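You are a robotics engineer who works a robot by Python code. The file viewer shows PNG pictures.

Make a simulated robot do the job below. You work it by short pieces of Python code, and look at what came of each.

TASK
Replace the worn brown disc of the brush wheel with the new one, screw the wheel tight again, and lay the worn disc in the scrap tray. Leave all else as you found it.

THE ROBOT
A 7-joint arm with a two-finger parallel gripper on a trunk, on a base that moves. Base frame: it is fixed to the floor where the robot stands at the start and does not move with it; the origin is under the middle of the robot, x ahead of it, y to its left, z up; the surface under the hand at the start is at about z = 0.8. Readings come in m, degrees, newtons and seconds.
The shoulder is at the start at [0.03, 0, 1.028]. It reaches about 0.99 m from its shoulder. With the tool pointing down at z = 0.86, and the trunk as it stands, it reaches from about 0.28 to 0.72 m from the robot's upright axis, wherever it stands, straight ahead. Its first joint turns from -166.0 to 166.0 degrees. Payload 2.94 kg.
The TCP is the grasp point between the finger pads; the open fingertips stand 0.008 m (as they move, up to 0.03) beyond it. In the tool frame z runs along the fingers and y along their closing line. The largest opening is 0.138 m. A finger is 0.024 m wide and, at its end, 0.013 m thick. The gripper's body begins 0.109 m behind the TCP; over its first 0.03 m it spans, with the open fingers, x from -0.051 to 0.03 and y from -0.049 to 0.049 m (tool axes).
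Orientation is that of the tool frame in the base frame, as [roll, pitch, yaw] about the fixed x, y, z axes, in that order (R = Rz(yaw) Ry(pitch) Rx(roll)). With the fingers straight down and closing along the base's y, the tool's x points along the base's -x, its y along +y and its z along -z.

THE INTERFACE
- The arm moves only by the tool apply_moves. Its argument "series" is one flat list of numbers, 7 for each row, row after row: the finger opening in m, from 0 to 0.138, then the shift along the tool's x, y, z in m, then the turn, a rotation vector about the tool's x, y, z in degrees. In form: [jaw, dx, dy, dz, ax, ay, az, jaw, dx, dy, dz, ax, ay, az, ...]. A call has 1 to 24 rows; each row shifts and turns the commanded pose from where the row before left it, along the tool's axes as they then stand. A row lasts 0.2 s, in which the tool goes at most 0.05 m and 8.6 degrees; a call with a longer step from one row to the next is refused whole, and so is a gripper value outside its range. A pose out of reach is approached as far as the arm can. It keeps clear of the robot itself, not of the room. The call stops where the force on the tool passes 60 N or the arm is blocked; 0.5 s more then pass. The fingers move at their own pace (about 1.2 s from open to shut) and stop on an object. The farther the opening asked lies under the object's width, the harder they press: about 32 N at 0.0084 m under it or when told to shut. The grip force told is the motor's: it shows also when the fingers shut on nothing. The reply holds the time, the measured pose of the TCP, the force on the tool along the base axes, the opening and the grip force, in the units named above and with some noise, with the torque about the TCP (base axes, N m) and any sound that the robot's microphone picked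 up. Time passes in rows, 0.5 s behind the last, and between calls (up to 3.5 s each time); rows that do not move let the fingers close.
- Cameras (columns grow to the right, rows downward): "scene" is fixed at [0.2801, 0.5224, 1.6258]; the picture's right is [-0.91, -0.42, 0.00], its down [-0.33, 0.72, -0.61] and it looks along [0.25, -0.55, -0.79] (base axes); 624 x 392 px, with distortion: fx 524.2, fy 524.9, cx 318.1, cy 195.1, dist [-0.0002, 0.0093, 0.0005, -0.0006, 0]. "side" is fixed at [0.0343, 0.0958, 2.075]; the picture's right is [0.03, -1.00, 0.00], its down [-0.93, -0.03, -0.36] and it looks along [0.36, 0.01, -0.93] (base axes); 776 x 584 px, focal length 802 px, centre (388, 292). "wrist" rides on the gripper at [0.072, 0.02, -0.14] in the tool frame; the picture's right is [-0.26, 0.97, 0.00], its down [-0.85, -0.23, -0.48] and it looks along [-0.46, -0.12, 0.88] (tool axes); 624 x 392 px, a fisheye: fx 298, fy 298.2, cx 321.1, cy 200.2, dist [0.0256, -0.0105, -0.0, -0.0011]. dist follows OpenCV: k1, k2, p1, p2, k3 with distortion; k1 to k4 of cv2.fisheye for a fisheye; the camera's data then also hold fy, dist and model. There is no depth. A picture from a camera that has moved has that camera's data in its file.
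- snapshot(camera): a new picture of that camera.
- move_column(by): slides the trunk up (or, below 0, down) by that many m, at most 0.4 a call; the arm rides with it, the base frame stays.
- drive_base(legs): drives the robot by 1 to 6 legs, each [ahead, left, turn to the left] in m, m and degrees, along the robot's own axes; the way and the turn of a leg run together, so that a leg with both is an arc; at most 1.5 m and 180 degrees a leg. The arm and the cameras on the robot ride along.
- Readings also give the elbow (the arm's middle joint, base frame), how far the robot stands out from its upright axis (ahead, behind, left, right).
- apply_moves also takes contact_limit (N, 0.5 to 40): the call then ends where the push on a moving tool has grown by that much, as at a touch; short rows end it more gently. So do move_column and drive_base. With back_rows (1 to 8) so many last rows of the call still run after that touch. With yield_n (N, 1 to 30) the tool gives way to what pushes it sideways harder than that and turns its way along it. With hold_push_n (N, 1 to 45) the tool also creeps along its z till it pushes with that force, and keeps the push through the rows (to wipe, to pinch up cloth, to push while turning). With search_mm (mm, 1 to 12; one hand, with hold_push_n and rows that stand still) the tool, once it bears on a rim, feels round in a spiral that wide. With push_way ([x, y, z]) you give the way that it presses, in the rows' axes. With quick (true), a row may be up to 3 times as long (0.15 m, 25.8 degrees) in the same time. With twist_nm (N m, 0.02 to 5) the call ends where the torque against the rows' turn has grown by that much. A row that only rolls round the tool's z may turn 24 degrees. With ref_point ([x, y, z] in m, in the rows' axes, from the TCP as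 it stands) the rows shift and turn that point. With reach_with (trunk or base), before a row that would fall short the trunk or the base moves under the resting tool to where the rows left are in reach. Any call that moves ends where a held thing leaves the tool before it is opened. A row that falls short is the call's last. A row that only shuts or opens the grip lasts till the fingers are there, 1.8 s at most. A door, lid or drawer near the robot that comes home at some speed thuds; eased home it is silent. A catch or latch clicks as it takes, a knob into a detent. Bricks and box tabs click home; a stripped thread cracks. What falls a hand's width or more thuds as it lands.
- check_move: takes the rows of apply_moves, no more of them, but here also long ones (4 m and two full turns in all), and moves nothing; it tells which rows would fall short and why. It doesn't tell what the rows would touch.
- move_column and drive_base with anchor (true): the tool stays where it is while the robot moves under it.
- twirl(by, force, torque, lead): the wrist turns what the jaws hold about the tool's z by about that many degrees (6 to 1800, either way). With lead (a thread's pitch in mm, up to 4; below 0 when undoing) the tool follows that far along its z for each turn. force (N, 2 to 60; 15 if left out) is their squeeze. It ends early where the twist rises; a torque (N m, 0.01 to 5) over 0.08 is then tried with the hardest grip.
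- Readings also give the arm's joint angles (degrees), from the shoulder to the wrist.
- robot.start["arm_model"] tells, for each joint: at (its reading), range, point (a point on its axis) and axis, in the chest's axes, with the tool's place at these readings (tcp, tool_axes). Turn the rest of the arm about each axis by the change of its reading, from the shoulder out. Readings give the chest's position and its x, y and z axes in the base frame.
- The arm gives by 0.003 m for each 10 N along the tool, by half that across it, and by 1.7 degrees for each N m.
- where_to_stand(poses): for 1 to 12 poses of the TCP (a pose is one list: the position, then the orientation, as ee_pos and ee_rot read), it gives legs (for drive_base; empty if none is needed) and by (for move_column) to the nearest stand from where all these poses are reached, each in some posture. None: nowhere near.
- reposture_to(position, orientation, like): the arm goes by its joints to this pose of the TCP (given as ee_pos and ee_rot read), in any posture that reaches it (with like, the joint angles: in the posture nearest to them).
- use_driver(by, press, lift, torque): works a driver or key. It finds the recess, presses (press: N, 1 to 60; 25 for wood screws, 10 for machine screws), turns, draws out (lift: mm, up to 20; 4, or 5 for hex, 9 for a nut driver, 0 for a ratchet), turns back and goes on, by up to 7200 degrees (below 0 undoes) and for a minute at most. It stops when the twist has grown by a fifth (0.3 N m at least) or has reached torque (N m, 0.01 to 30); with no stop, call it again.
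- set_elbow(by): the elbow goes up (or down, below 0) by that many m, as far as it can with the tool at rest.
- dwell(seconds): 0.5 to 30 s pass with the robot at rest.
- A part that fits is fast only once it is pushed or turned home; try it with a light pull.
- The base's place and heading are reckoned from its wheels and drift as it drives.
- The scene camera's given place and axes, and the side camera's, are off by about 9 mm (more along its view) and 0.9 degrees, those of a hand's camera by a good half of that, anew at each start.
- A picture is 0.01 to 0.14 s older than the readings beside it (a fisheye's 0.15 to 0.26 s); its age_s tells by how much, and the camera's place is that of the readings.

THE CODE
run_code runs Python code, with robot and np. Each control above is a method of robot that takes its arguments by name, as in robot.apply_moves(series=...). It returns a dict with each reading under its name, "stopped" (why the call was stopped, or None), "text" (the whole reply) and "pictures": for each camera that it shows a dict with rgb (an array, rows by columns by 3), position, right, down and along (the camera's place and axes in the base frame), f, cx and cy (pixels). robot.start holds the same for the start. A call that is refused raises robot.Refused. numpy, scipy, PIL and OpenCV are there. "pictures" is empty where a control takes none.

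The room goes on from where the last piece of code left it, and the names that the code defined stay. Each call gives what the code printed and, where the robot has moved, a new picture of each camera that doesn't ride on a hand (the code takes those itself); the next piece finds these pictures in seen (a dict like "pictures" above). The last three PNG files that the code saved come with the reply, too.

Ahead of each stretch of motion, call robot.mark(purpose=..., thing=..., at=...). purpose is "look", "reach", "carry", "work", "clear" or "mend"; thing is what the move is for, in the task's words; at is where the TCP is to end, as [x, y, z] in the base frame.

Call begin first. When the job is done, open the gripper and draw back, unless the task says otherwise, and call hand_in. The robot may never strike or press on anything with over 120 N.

Request:
begin()

```text
The code runs in /workdir/runs/start0.
clock: 0.0
ee_pos: [0.3861, -0.2133, 1.0402]
ee_rot: [-180.0, 0.1, -180.0]
ft_force: [0.0, 0.3, -0.3]
ft_torque: [-0.01, 0.03, 0.02]
opening: 0.1379
gripper_force: 0.1
joint angles: [19.0, 5.9, -13.0, 101.3, 1.4, 72.9, -32.4]
elbow: [0.0951, -0.029, 1.3829]
trunk travel left (down, up): [-0.248, 0.206]
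robot x, y, heading: [0.0021, 0.0009, 0.3]
stands out: [0.436, 0.283, 0.283, 0.307]
chest position: [-0.0008, 0.0011, 1.027]
chest axes: [[1.0, 0.0, 0.0], [0.0, 1.0, 0.0], [0.0, 0.0, 1.0]]
at 0 s; pictures: scene, side
```

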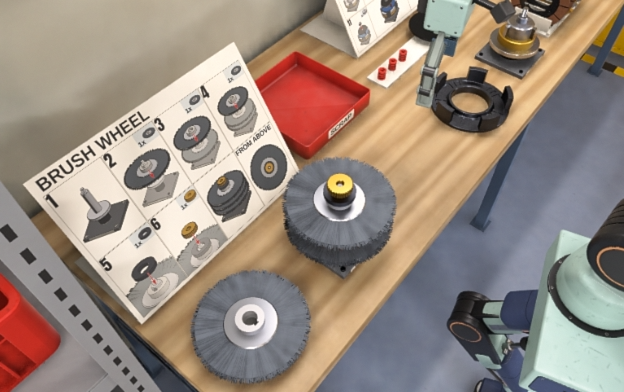

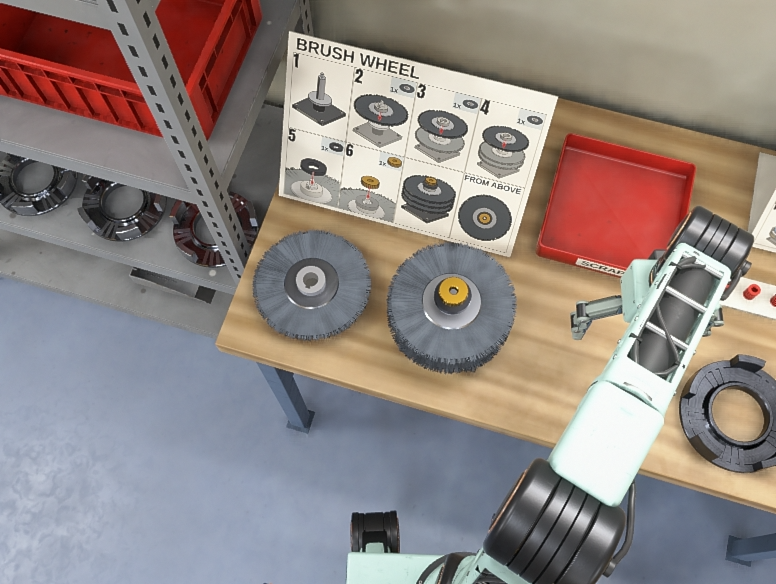

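```python
import numpy as np, cv2
from PIL import Image
print(robot.start.keys())
print(robot.start['arm_model'])
P={}
for c in ['scene','side','wrist']:
    r=robot.snapshot(camera=c)
    P[c]=r['pictures'][c]
    print(c,{k:v for k,v in P[c].items() if k!='rgb'})
def crop(p,box,s,name):
    im=Image.fromarray(p['rgb'] if isinstance(p,dict) else p).crop(box)
    im=im.resize((int(im.width*s),int(im.height*s)),Image.LANCZOS); im.save(name)
crop(P['side'],(270,20,570,270),4,'a.png')
crop(P['scene'],(170,130,420,392),4,'b.png')
crop(P['wrist'],(0,0,624,392),2,'c.png')
```

```text
dict_keys(['stopped', 'text', 'clock', 'ee_pos', 'ee_rot', 'ft_force', 'ft_torque', 'opening', 'gripper_force', 'joint angles', 'elbow', 'trunk travel left (down, up)', 'robot x, y, heading', 'stands out', 'chest position', 'chest axes', 'pictures', 'arm_model'])
{'at': [19.03, 5.87, -13.01, 101.35, 1.37, 72.93, -32.38], 'range': [[-164.0, 164.0], [-84.0, 118.0], [-147.0, 147.0], [2.0, 147.0], [-164.0, 164.0], [-115.0, 115.0], [-172.0, 172.0]], 'point': [[0.03, 0.0, -0.14], [0.03, 0.0, 0.0], [0.0404, -0.0036, 0.1074], [0.0936, -0.0301, 0.3547], [0.193, -0.0921, 0.3545], [0.3851, -0.214, 0.2847], [0.3851, -0.214, 0.2147]], 'axis': [[0.0, 0.0, -1.0], [0.3261, 0.9453, 0.0], [0.0967, -0.0333, 0.9948], [0.5294, 0.848, -0.023], [0.8073, -0.512, -0.2934], [0.5355, 0.8445, -0.0002], [0.0001, -0.0002, -1.0]], 'slides': [False, False, False, False, False, False, False], 'tcp': [0.3851, -0.214, 0.0127], 'tool_axes': [[-1.0, -0.0001, -0.0001], [-0.0001, 1.0, -0.0002], [0.0001, -0.0002, -1.0]]}
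scene {'position': array([0.2801, 0.5224, 1.6258]), 'right': array([-0.9093, -0.4161,  0.    ]), 'down': array([-0.3305,  0.7223, -0.6075]), 'along': array([ 0.2528, -0.5524, -0.7943]), 'f': 524.2, 'cx': 318.1, 'cy': 195.1, 'fy': 524.9, 'dist': array([-0.0002,  0.0093,  0.0005, -0.0006,  0.    ]), 'model': 'radial', 'age_s': 0.045}
side {'position': array([0.0343, 0.0958, 2.075 ]), 'right': array([ 0.0333, -0.9994,  0.    ]), 'down': array([-0.9306, -0.031 , -0.3648]), 'along': array([ 0.3646,  0.0121, -0.9311]), 'f': 802.3, 'cx': 388.0, 'cy': 292.0, 'age_s': 0.022}
wrist {'position': array([ 0.3138, -0.1944,  1.1805]), 'right': array([ 2.617e-01,  9.652e-01, -9.000e-04]), 'down': array([ 0.85  , -0.2301,  0.4738]), 'along': array([ 0.4571, -0.1248, -0.8806]), 'f': 298.0, 'cx': 321.1, 'cy': 200.2, 'fy': 298.2, 'dist': array([ 0.0256, -0.0105, -0.    , -0.0011]), 'model': 'fisheye', 'age_s': 0.176}
at 0 s; pictures: a.png, b.png, c.png
```

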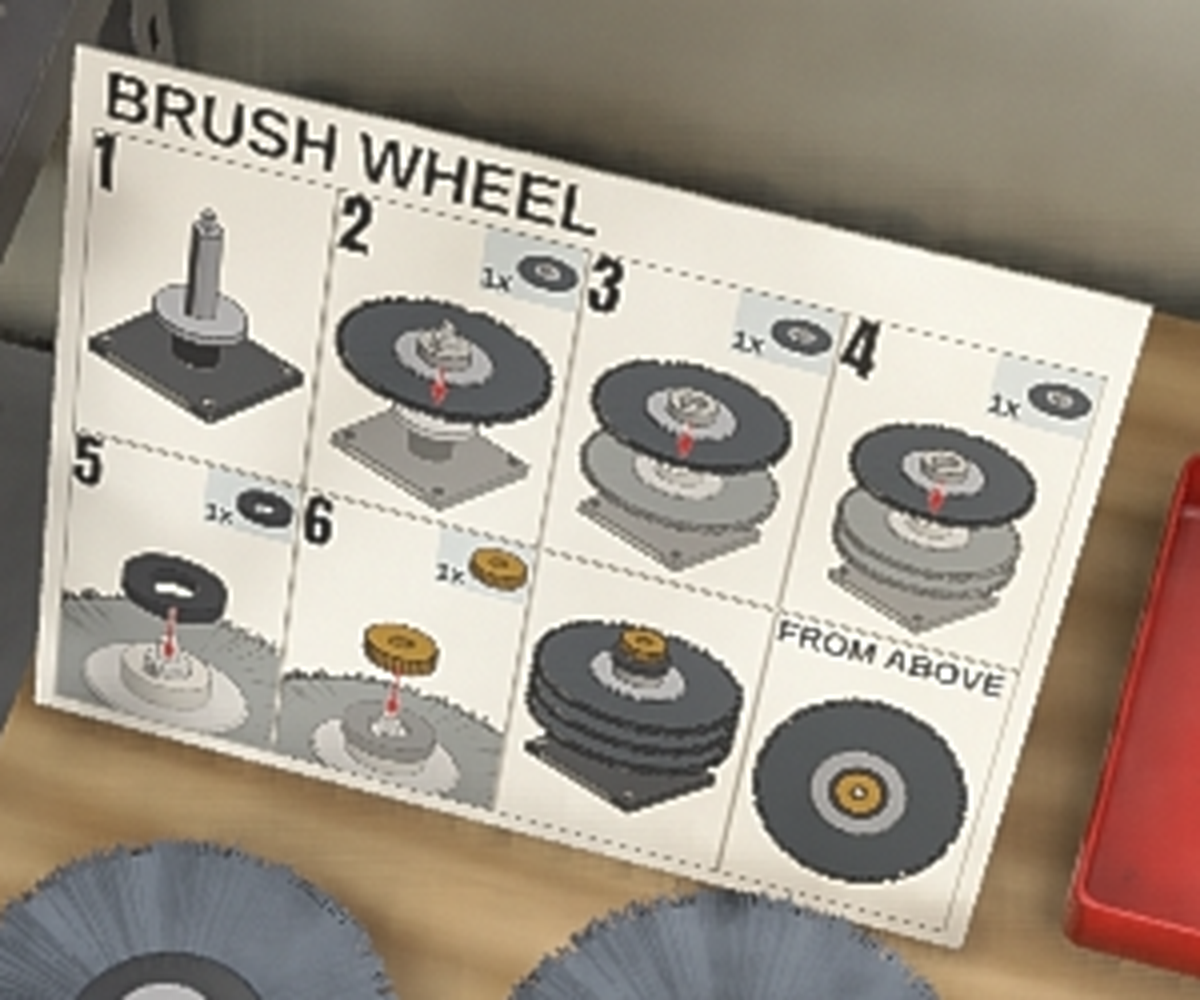

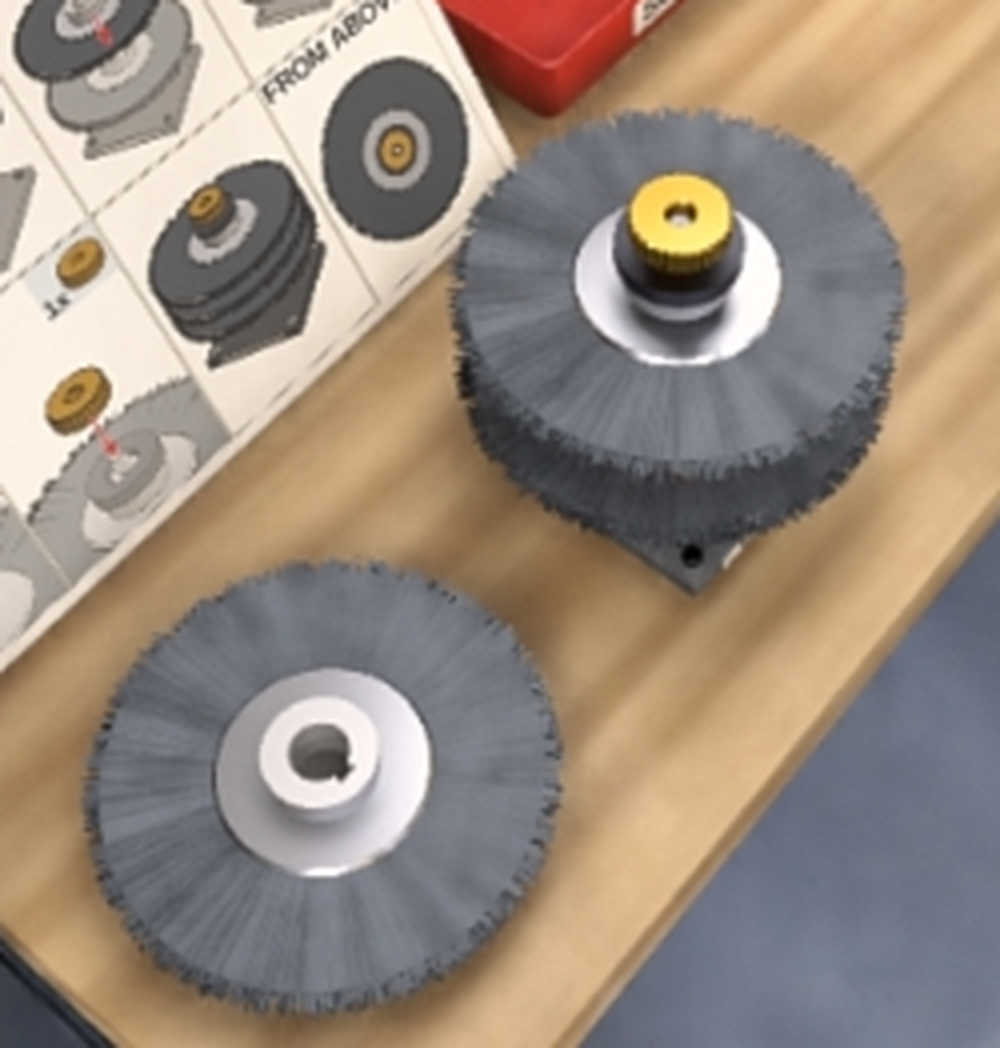

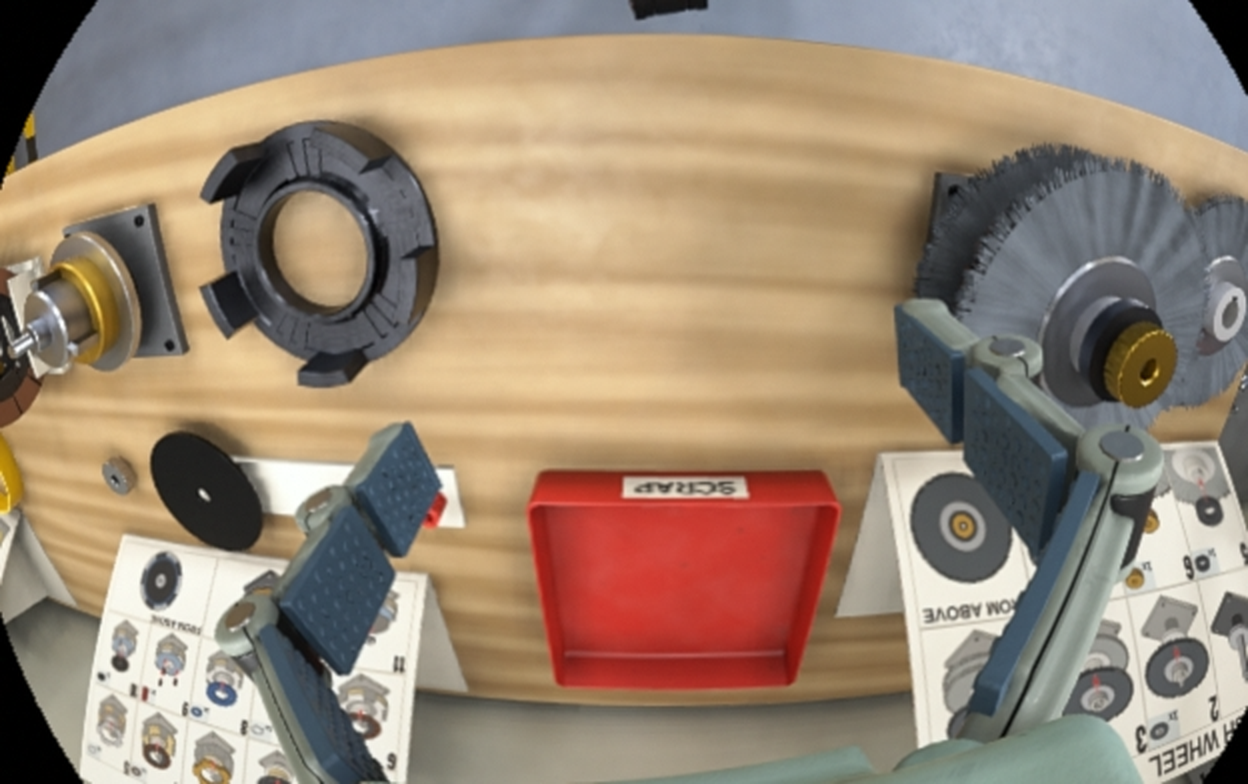

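```python
def avg(cam,n=8):
    ps=[robot.snapshot(camera=cam)['pictures'][cam] for i in range(n)]
    p=dict(ps[-1]); p['rgb']=np.mean([q['rgb'].astype(float) for q in ps],0).round().astype(np.uint8)
    for k in ['position','right','down','along']:
        p[k]=np.mean([q[k] for q in ps],0)
    return p
for c in P: P[c]=avg(c)
def Rc(p): return np.array([p['right'],p['down'],p['along']]).T
def Kc(p): return np.array([[p['f'],0,p['cx']],[0,p.get('fy',p['f']),p['cy']],[0,0,1.]])
def ray(p,uv):
    uv=np.array(uv,float).reshape(-1,1,2)
    if p.get('model')=='fisheye': n=cv2.fisheye.undistortPoints(uv,Kc(p),np.array(p['dist'],float))
    else: n=cv2.undistortPoints(uv,Kc(p),np.array(p.get('dist',np.zeros(5)),float))
    n=n.reshape(-1,2); d=np.c_[n,np.ones(len(n))]@Rc(p).T
    d/=np.linalg.norm(d,axis=1)[:,None]
    return d if len(d)>1 else d[0]
def proj(p,X):
    X=np.array(X,float).reshape(-1,3); c=(X-p['position'])@Rc(p)
    if p.get('model')=='fisheye': u,_=cv2.fisheye.projectPoints(c.reshape(-1,1,3),np.zeros(3),np.zeros(3),Kc(p),np.array(p['dist'],float))
    else: u,_=cv2.projectPoints(c.reshape(-1,1,3),np.zeros(3),np.zeros(3),Kc(p),np.array(p.get('dist',np.zeros(5)),float))
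    u=u.reshape(-1,2); return u if len(u)>1 else u[0]
def onz(p,uv,z):
    d=np.atleast_2d(ray(p,uv)); X=p['position']+d*((z-p['position'][2])/d[:,2])[:,None]
    return X if len(X)>1 else X[0]
def tri(obs):
    A=np.zeros((3,3));b=np.zeros(3)
    for p,uv in obs:
        d=ray(p,uv);M=np.eye(3)-np.outer(d,d);A+=M;b+=M@p['position']
    X=np.linalg.solve(A,b)
    return X,[np.round(proj(p,X)-uv,1) for p,uv in obs]
crop(P['side'],(240,215,530,385),5,'a.png')
crop(P['scene'],(270,140,410,290),7,'b.png')
crop(P['wrist'],(440,60,624,230),6,'c.png')
print(robot.snapshot(camera='side')['text'])
```

```text
taken
at 0 s; pictures: a.png, b.png, c.png
```

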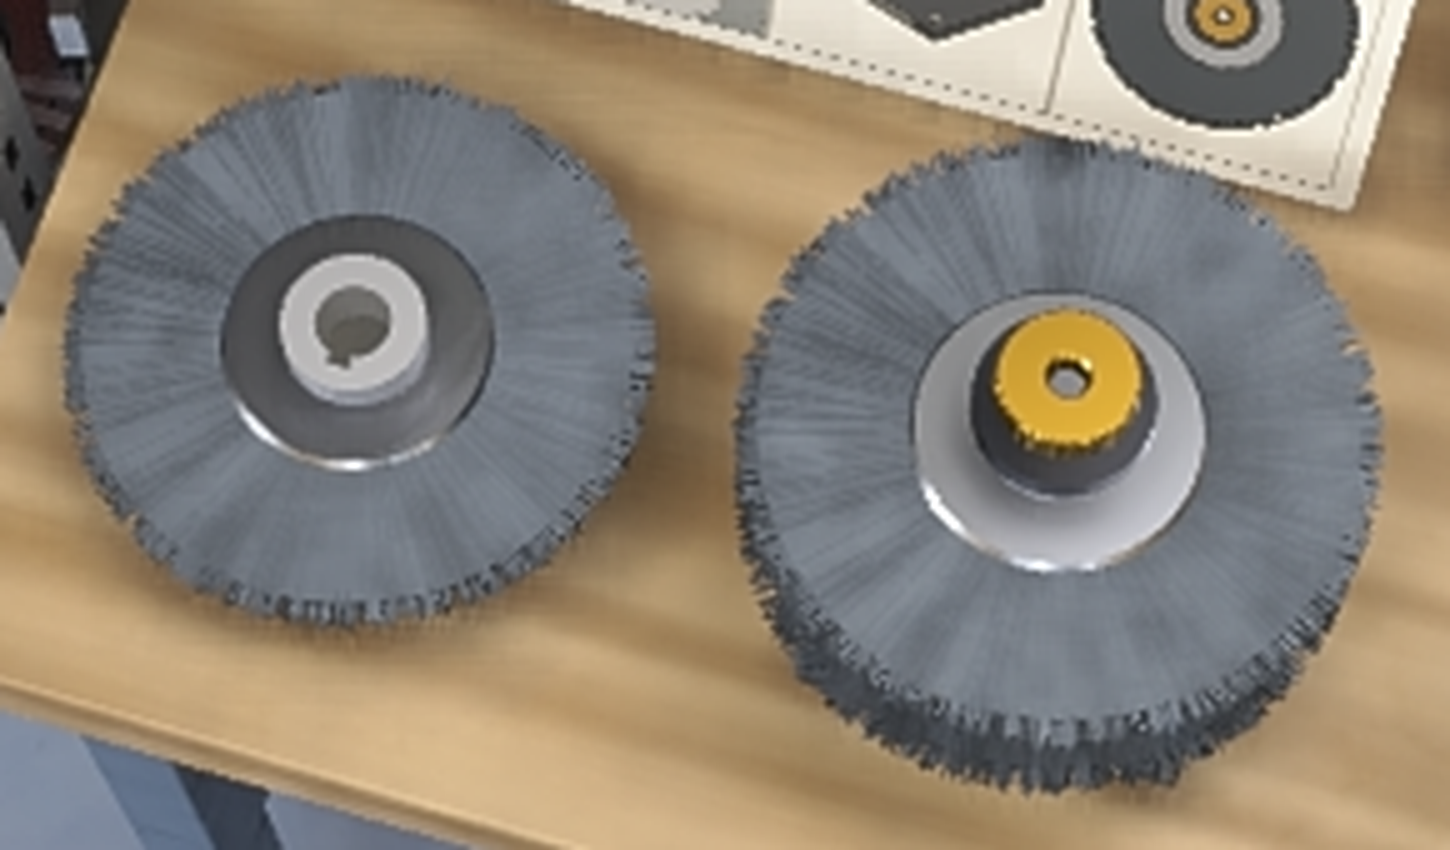

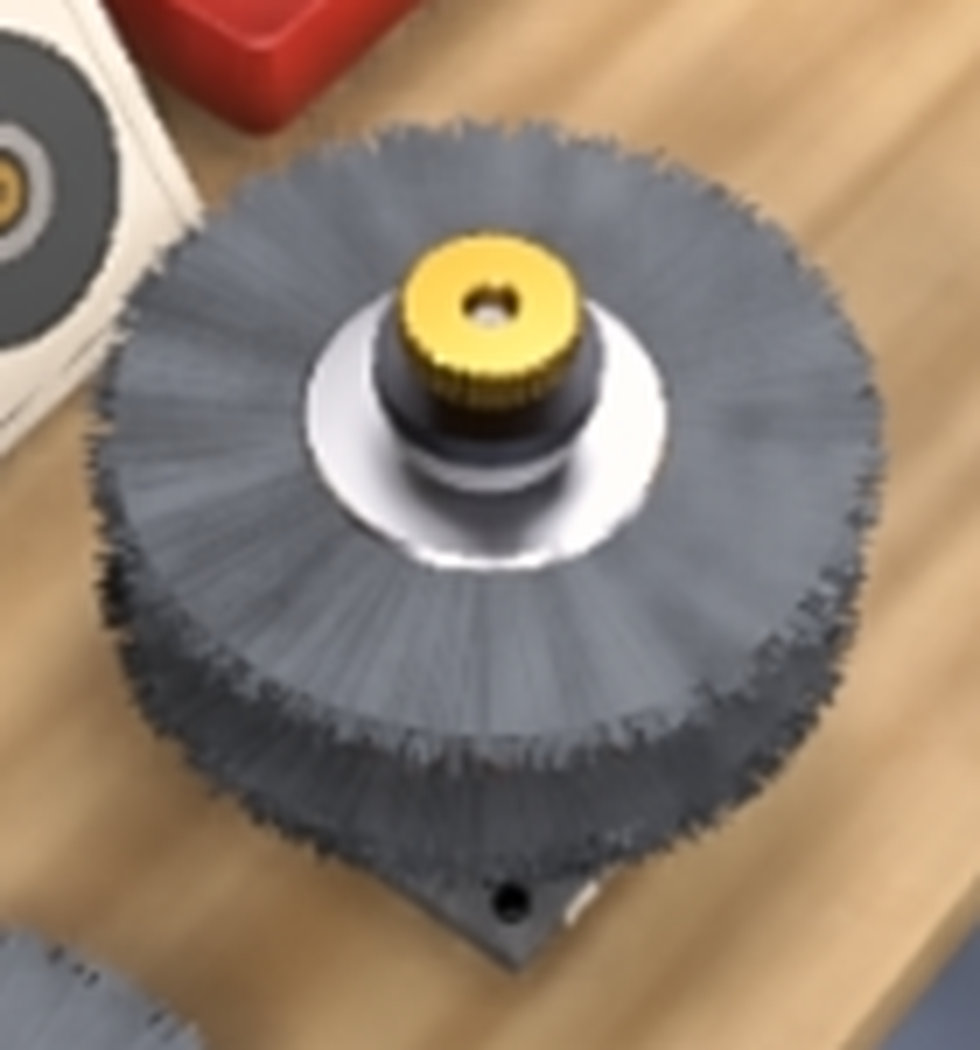

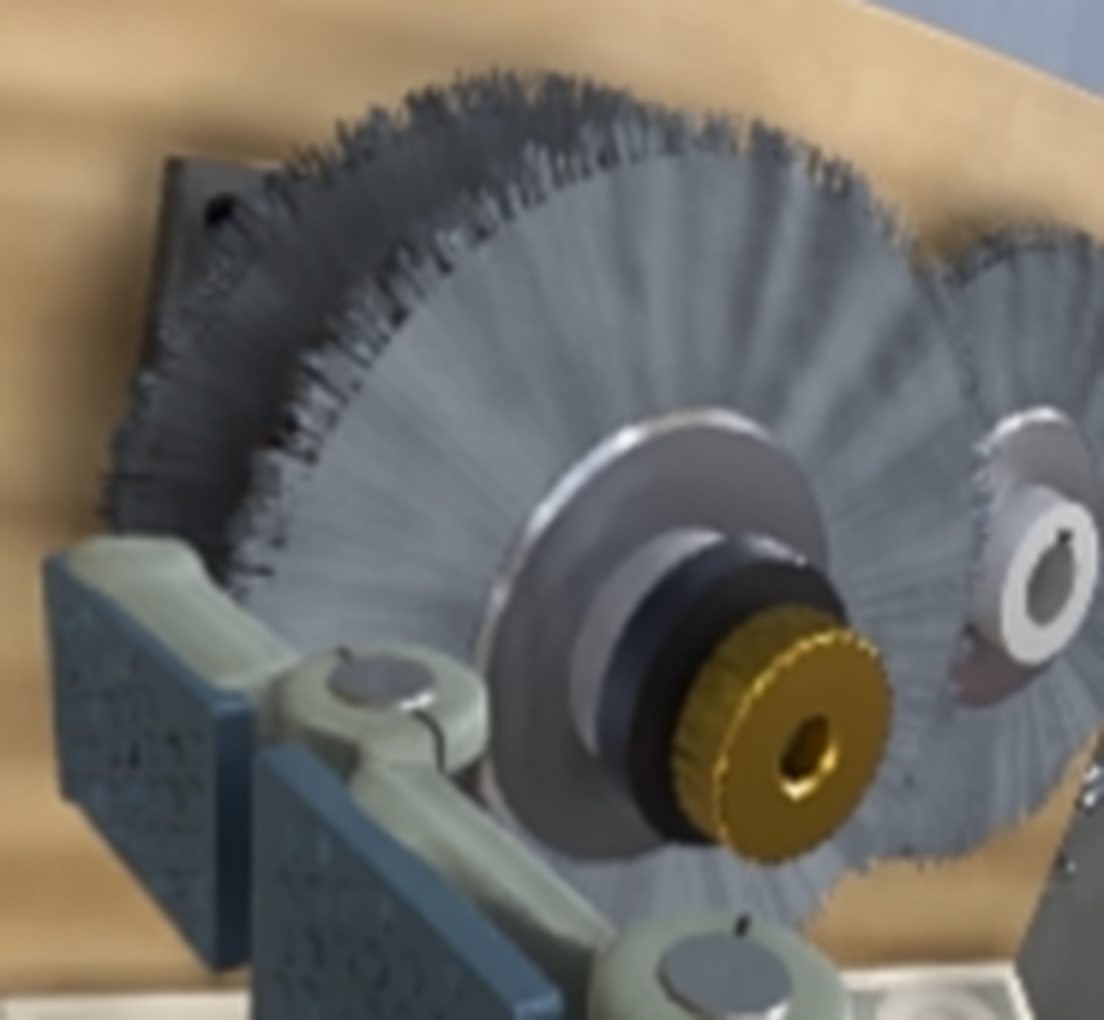

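```python
S,D,W=P['scene'],P['side'],P['wrist']
P0=dict(P)
for name,a,b,c in [('nut',(340.1,183.4),(453.8,290),(574.7,185.8)),('newhub',(249.5,318),(310.4,279.2),(615,157))]:
    print(name,tri([(S,a),(D,b)]),tri([(S,a),(D,b),(W,c)]),tri([(S,a),(W,c)]))
crop(S,(180,255,325,392),7,'a.png')
crop(S,(230,0,624,200),3.5,'b.png')
crop(D,(480,80,776,520),3,'c.png')
```

```text
nut (array([0.47725545, 0.01208553, 0.948423  ]), [array([-2.1, -1.7]), array([-0.5,  2.9])]) (array([0.47037956, 0.02159113, 0.97099535]), [array([-0.1, -5. ]), array([-5.8,  1.5]), array([-3.9, -1.5])]) (array([0.47007692, 0.02836221, 0.9701314 ]), [array([-1.6, -1.6]), array([ 0.1, -3.5])])
newhub (array([0.53373278, 0.24294961, 0.83438518]), [array([-2.2, -1.9]), array([-0.6,  2.8])]) (array([0.52684   , 0.2460857 , 0.85724645]), [array([-0.9, -4.7]), array([-4. ,  1.3]), array([-1.4, -1.5])]) (array([0.52608587, 0.25093147, 0.85667367]), [array([-2. , -1.7]), array([-0. , -2.5])])
at 0 s; pictures: a.png, b.png, c.png
```

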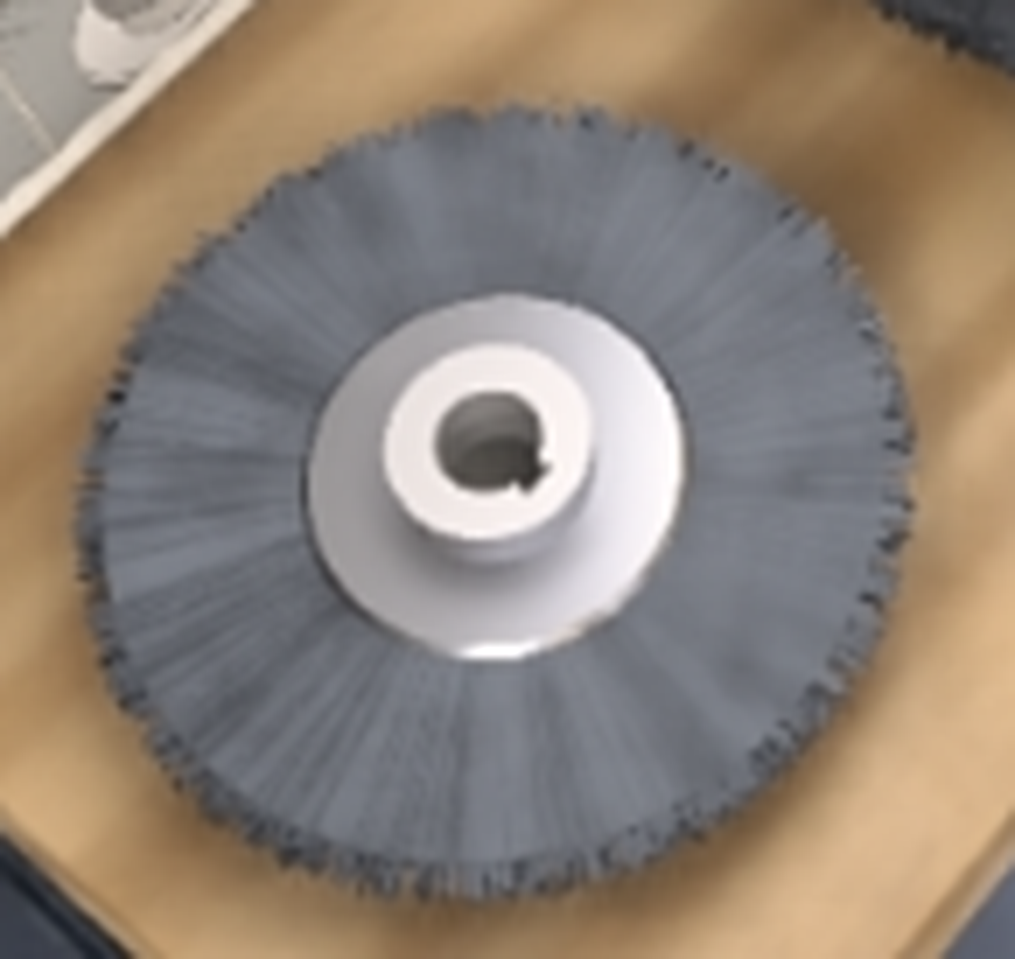

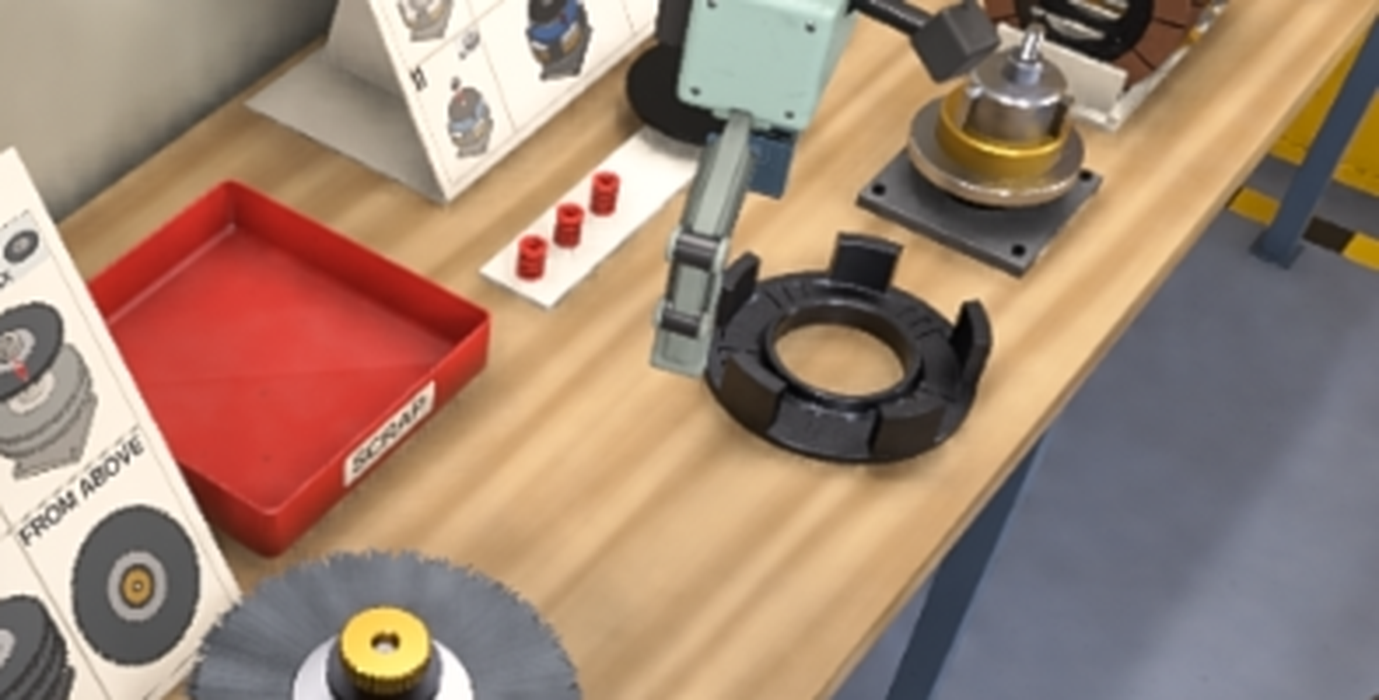

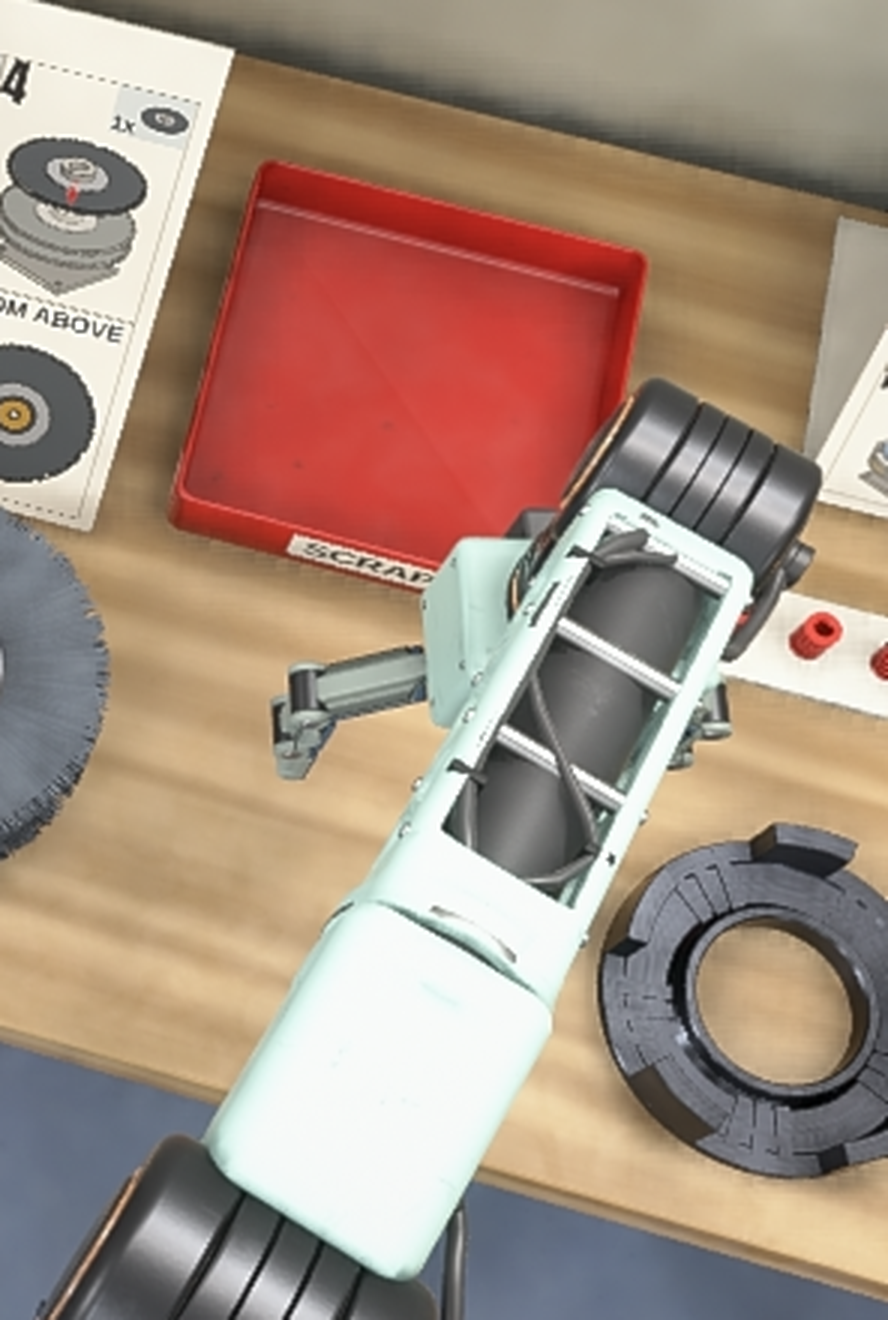

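```python
from PIL import ImageDraw
def gcrop(p,box,s,name,pts=None,step=10,curves=None,gain=1.0):
    a=p['rgb'] if isinstance(p,dict) else p
    if gain!=1: a=(255*(a/255.)**(1/gain)).astype(np.uint8)
    im=Image.fromarray(a).crop(box); im=im.resize((int(im.width*s),int(im.height*s)),Image.BICUBIC)
    d=ImageDraw.Draw(im)
    if step:
        for x in range((box[0]//step+1)*step,box[2],step):
            d.line([((x-box[0])*s,0),((x-box[0])*s,8)],fill='cyan'); d.text(((x-box[0])*s+2,8),str(x),fill='cyan')
        for y in range((box[1]//step+1)*step,box[3],step):
            d.line([(0,(y-box[1])*s),(8,(y-box[1])*s)],fill='cyan'); d.text((10,(y-box[1])*s-5),str(y),fill='cyan')
    if pts is not None:
        for u in np.atleast_2d(pts):
            x,y=(u[0]-box[0])*s,(u[1]-box[1])*s
            d.line([(x-5,y),(x+5,y)],fill='lime'); d.line([(x,y-5),(x,y+5)],fill='lime')
    if curves is not None:
        for c in curves:
            for u in c:
                x,y=(u[0]-box[0])*s,(u[1]-box[1])*s
                d.ellipse([x-1,y-1,x+1,y+1],fill='red')
    im.save(name)
gcrop(W,(0,40,260,360),4,'a.png',step=20)
gcrop(W,(250,70,624,370),4,'b.png',step=20)
gcrop(D,(270,20,570,270),4,'c.png',step=20)
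```

```text
at 0 s; pictures: a.png, b.png, c.png
```

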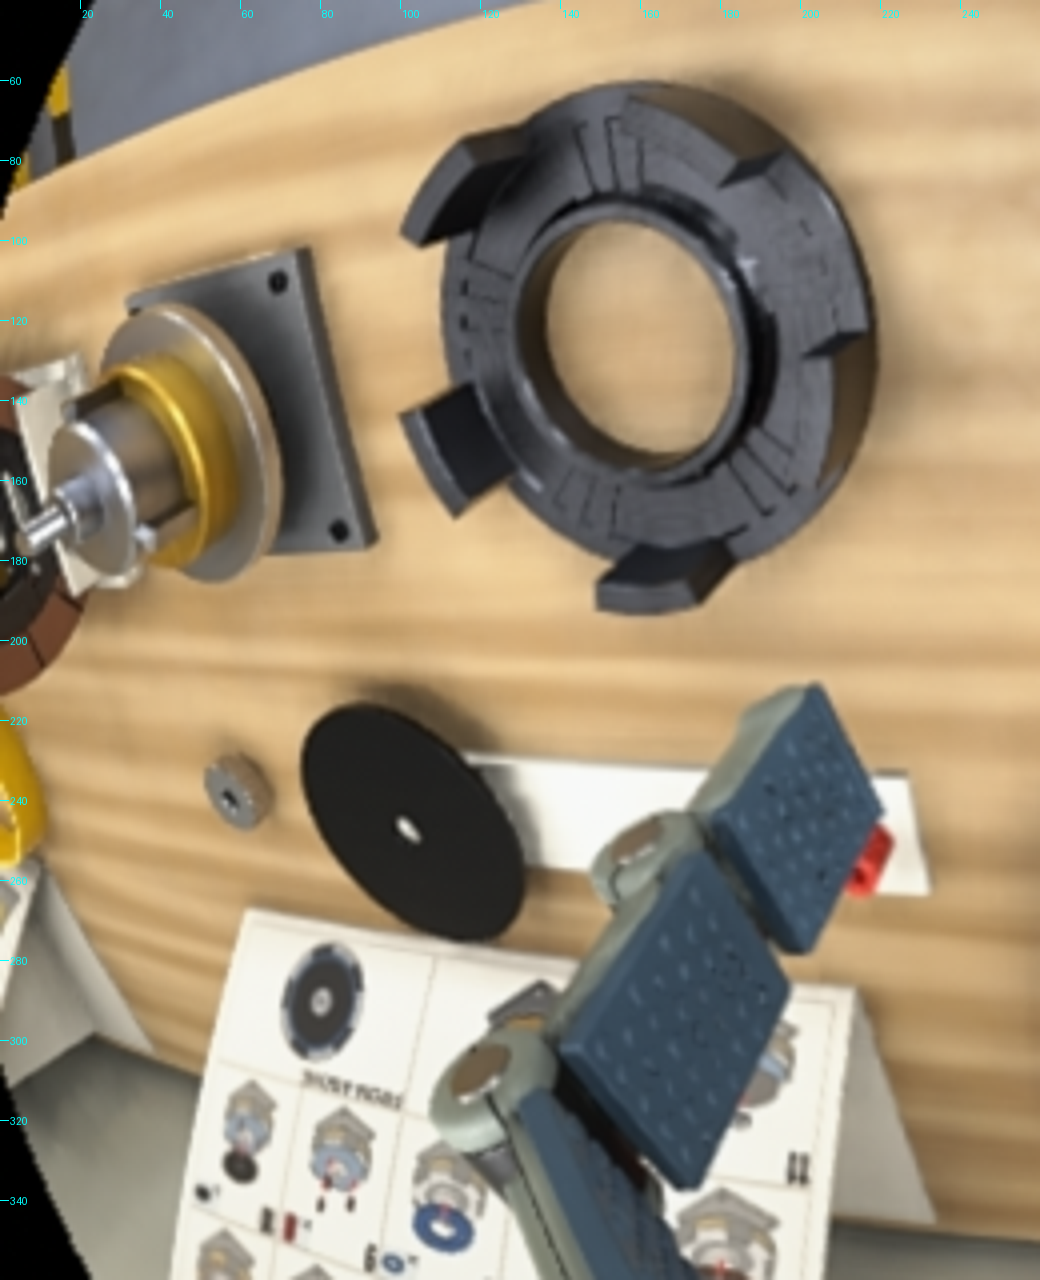

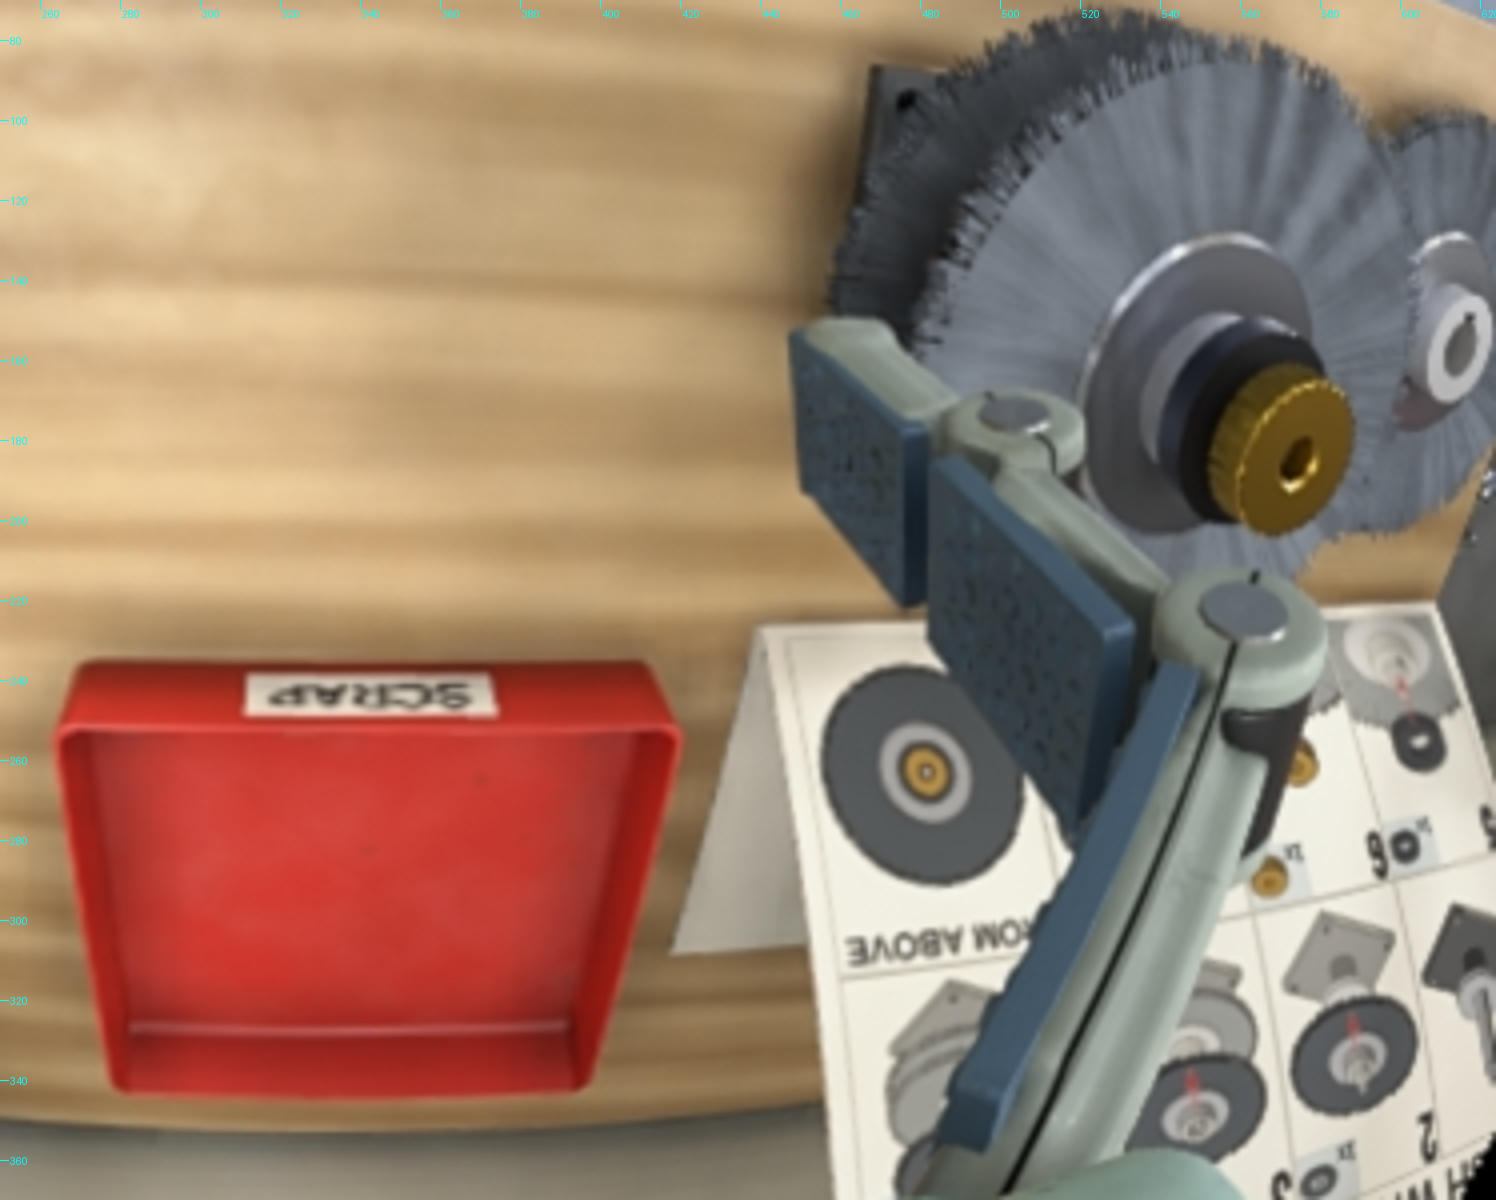

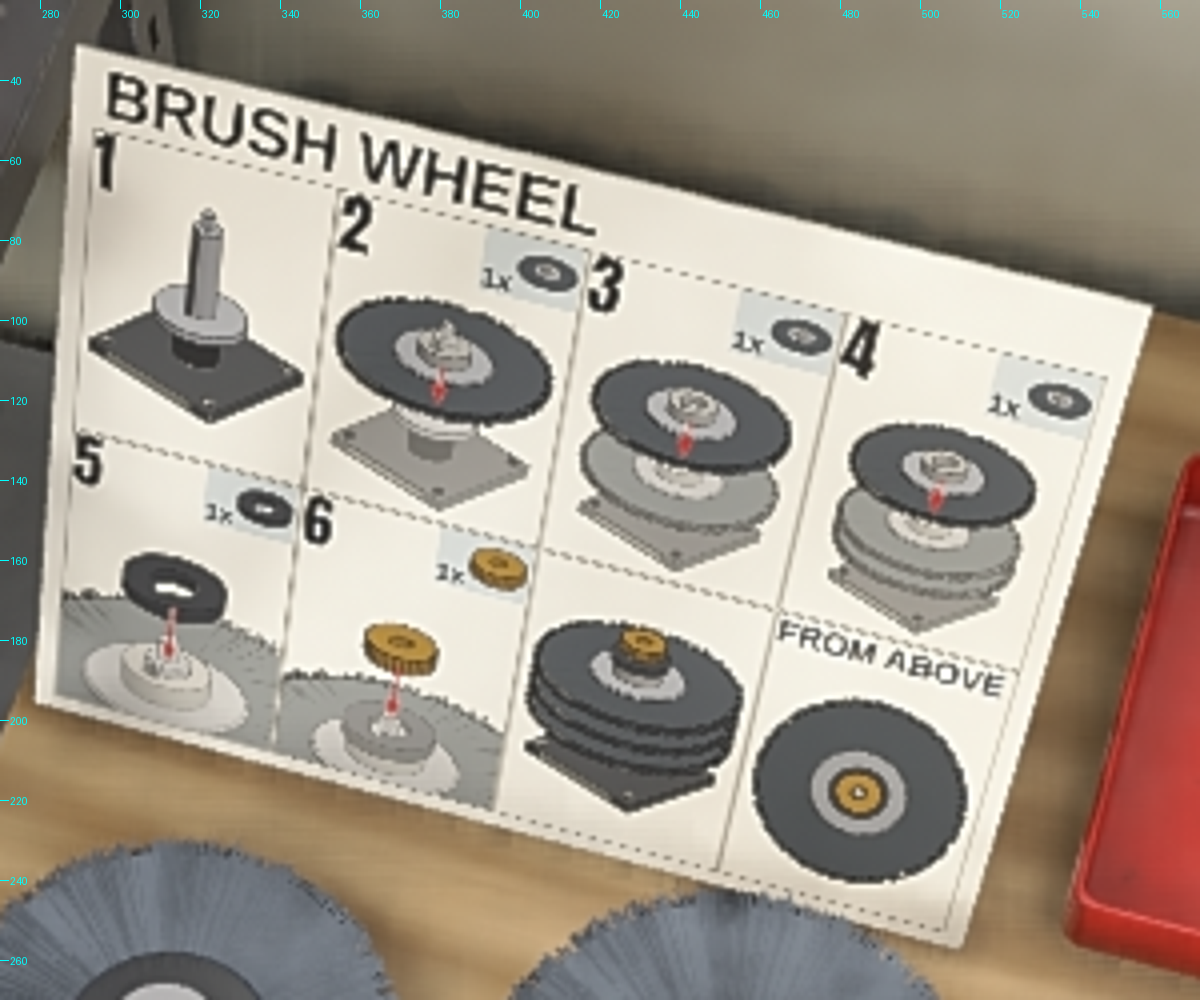

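```python
gcrop(S,(10,30,310,330),4,'a.png',step=20)
gcrop(S,(400,0,560,140),7,'b.png',step=20)
gcrop(D,(560,270,740,360),7,'c.png',step=20)
```

```text
at 0 s; pictures: a.png, b.png, c.png
```

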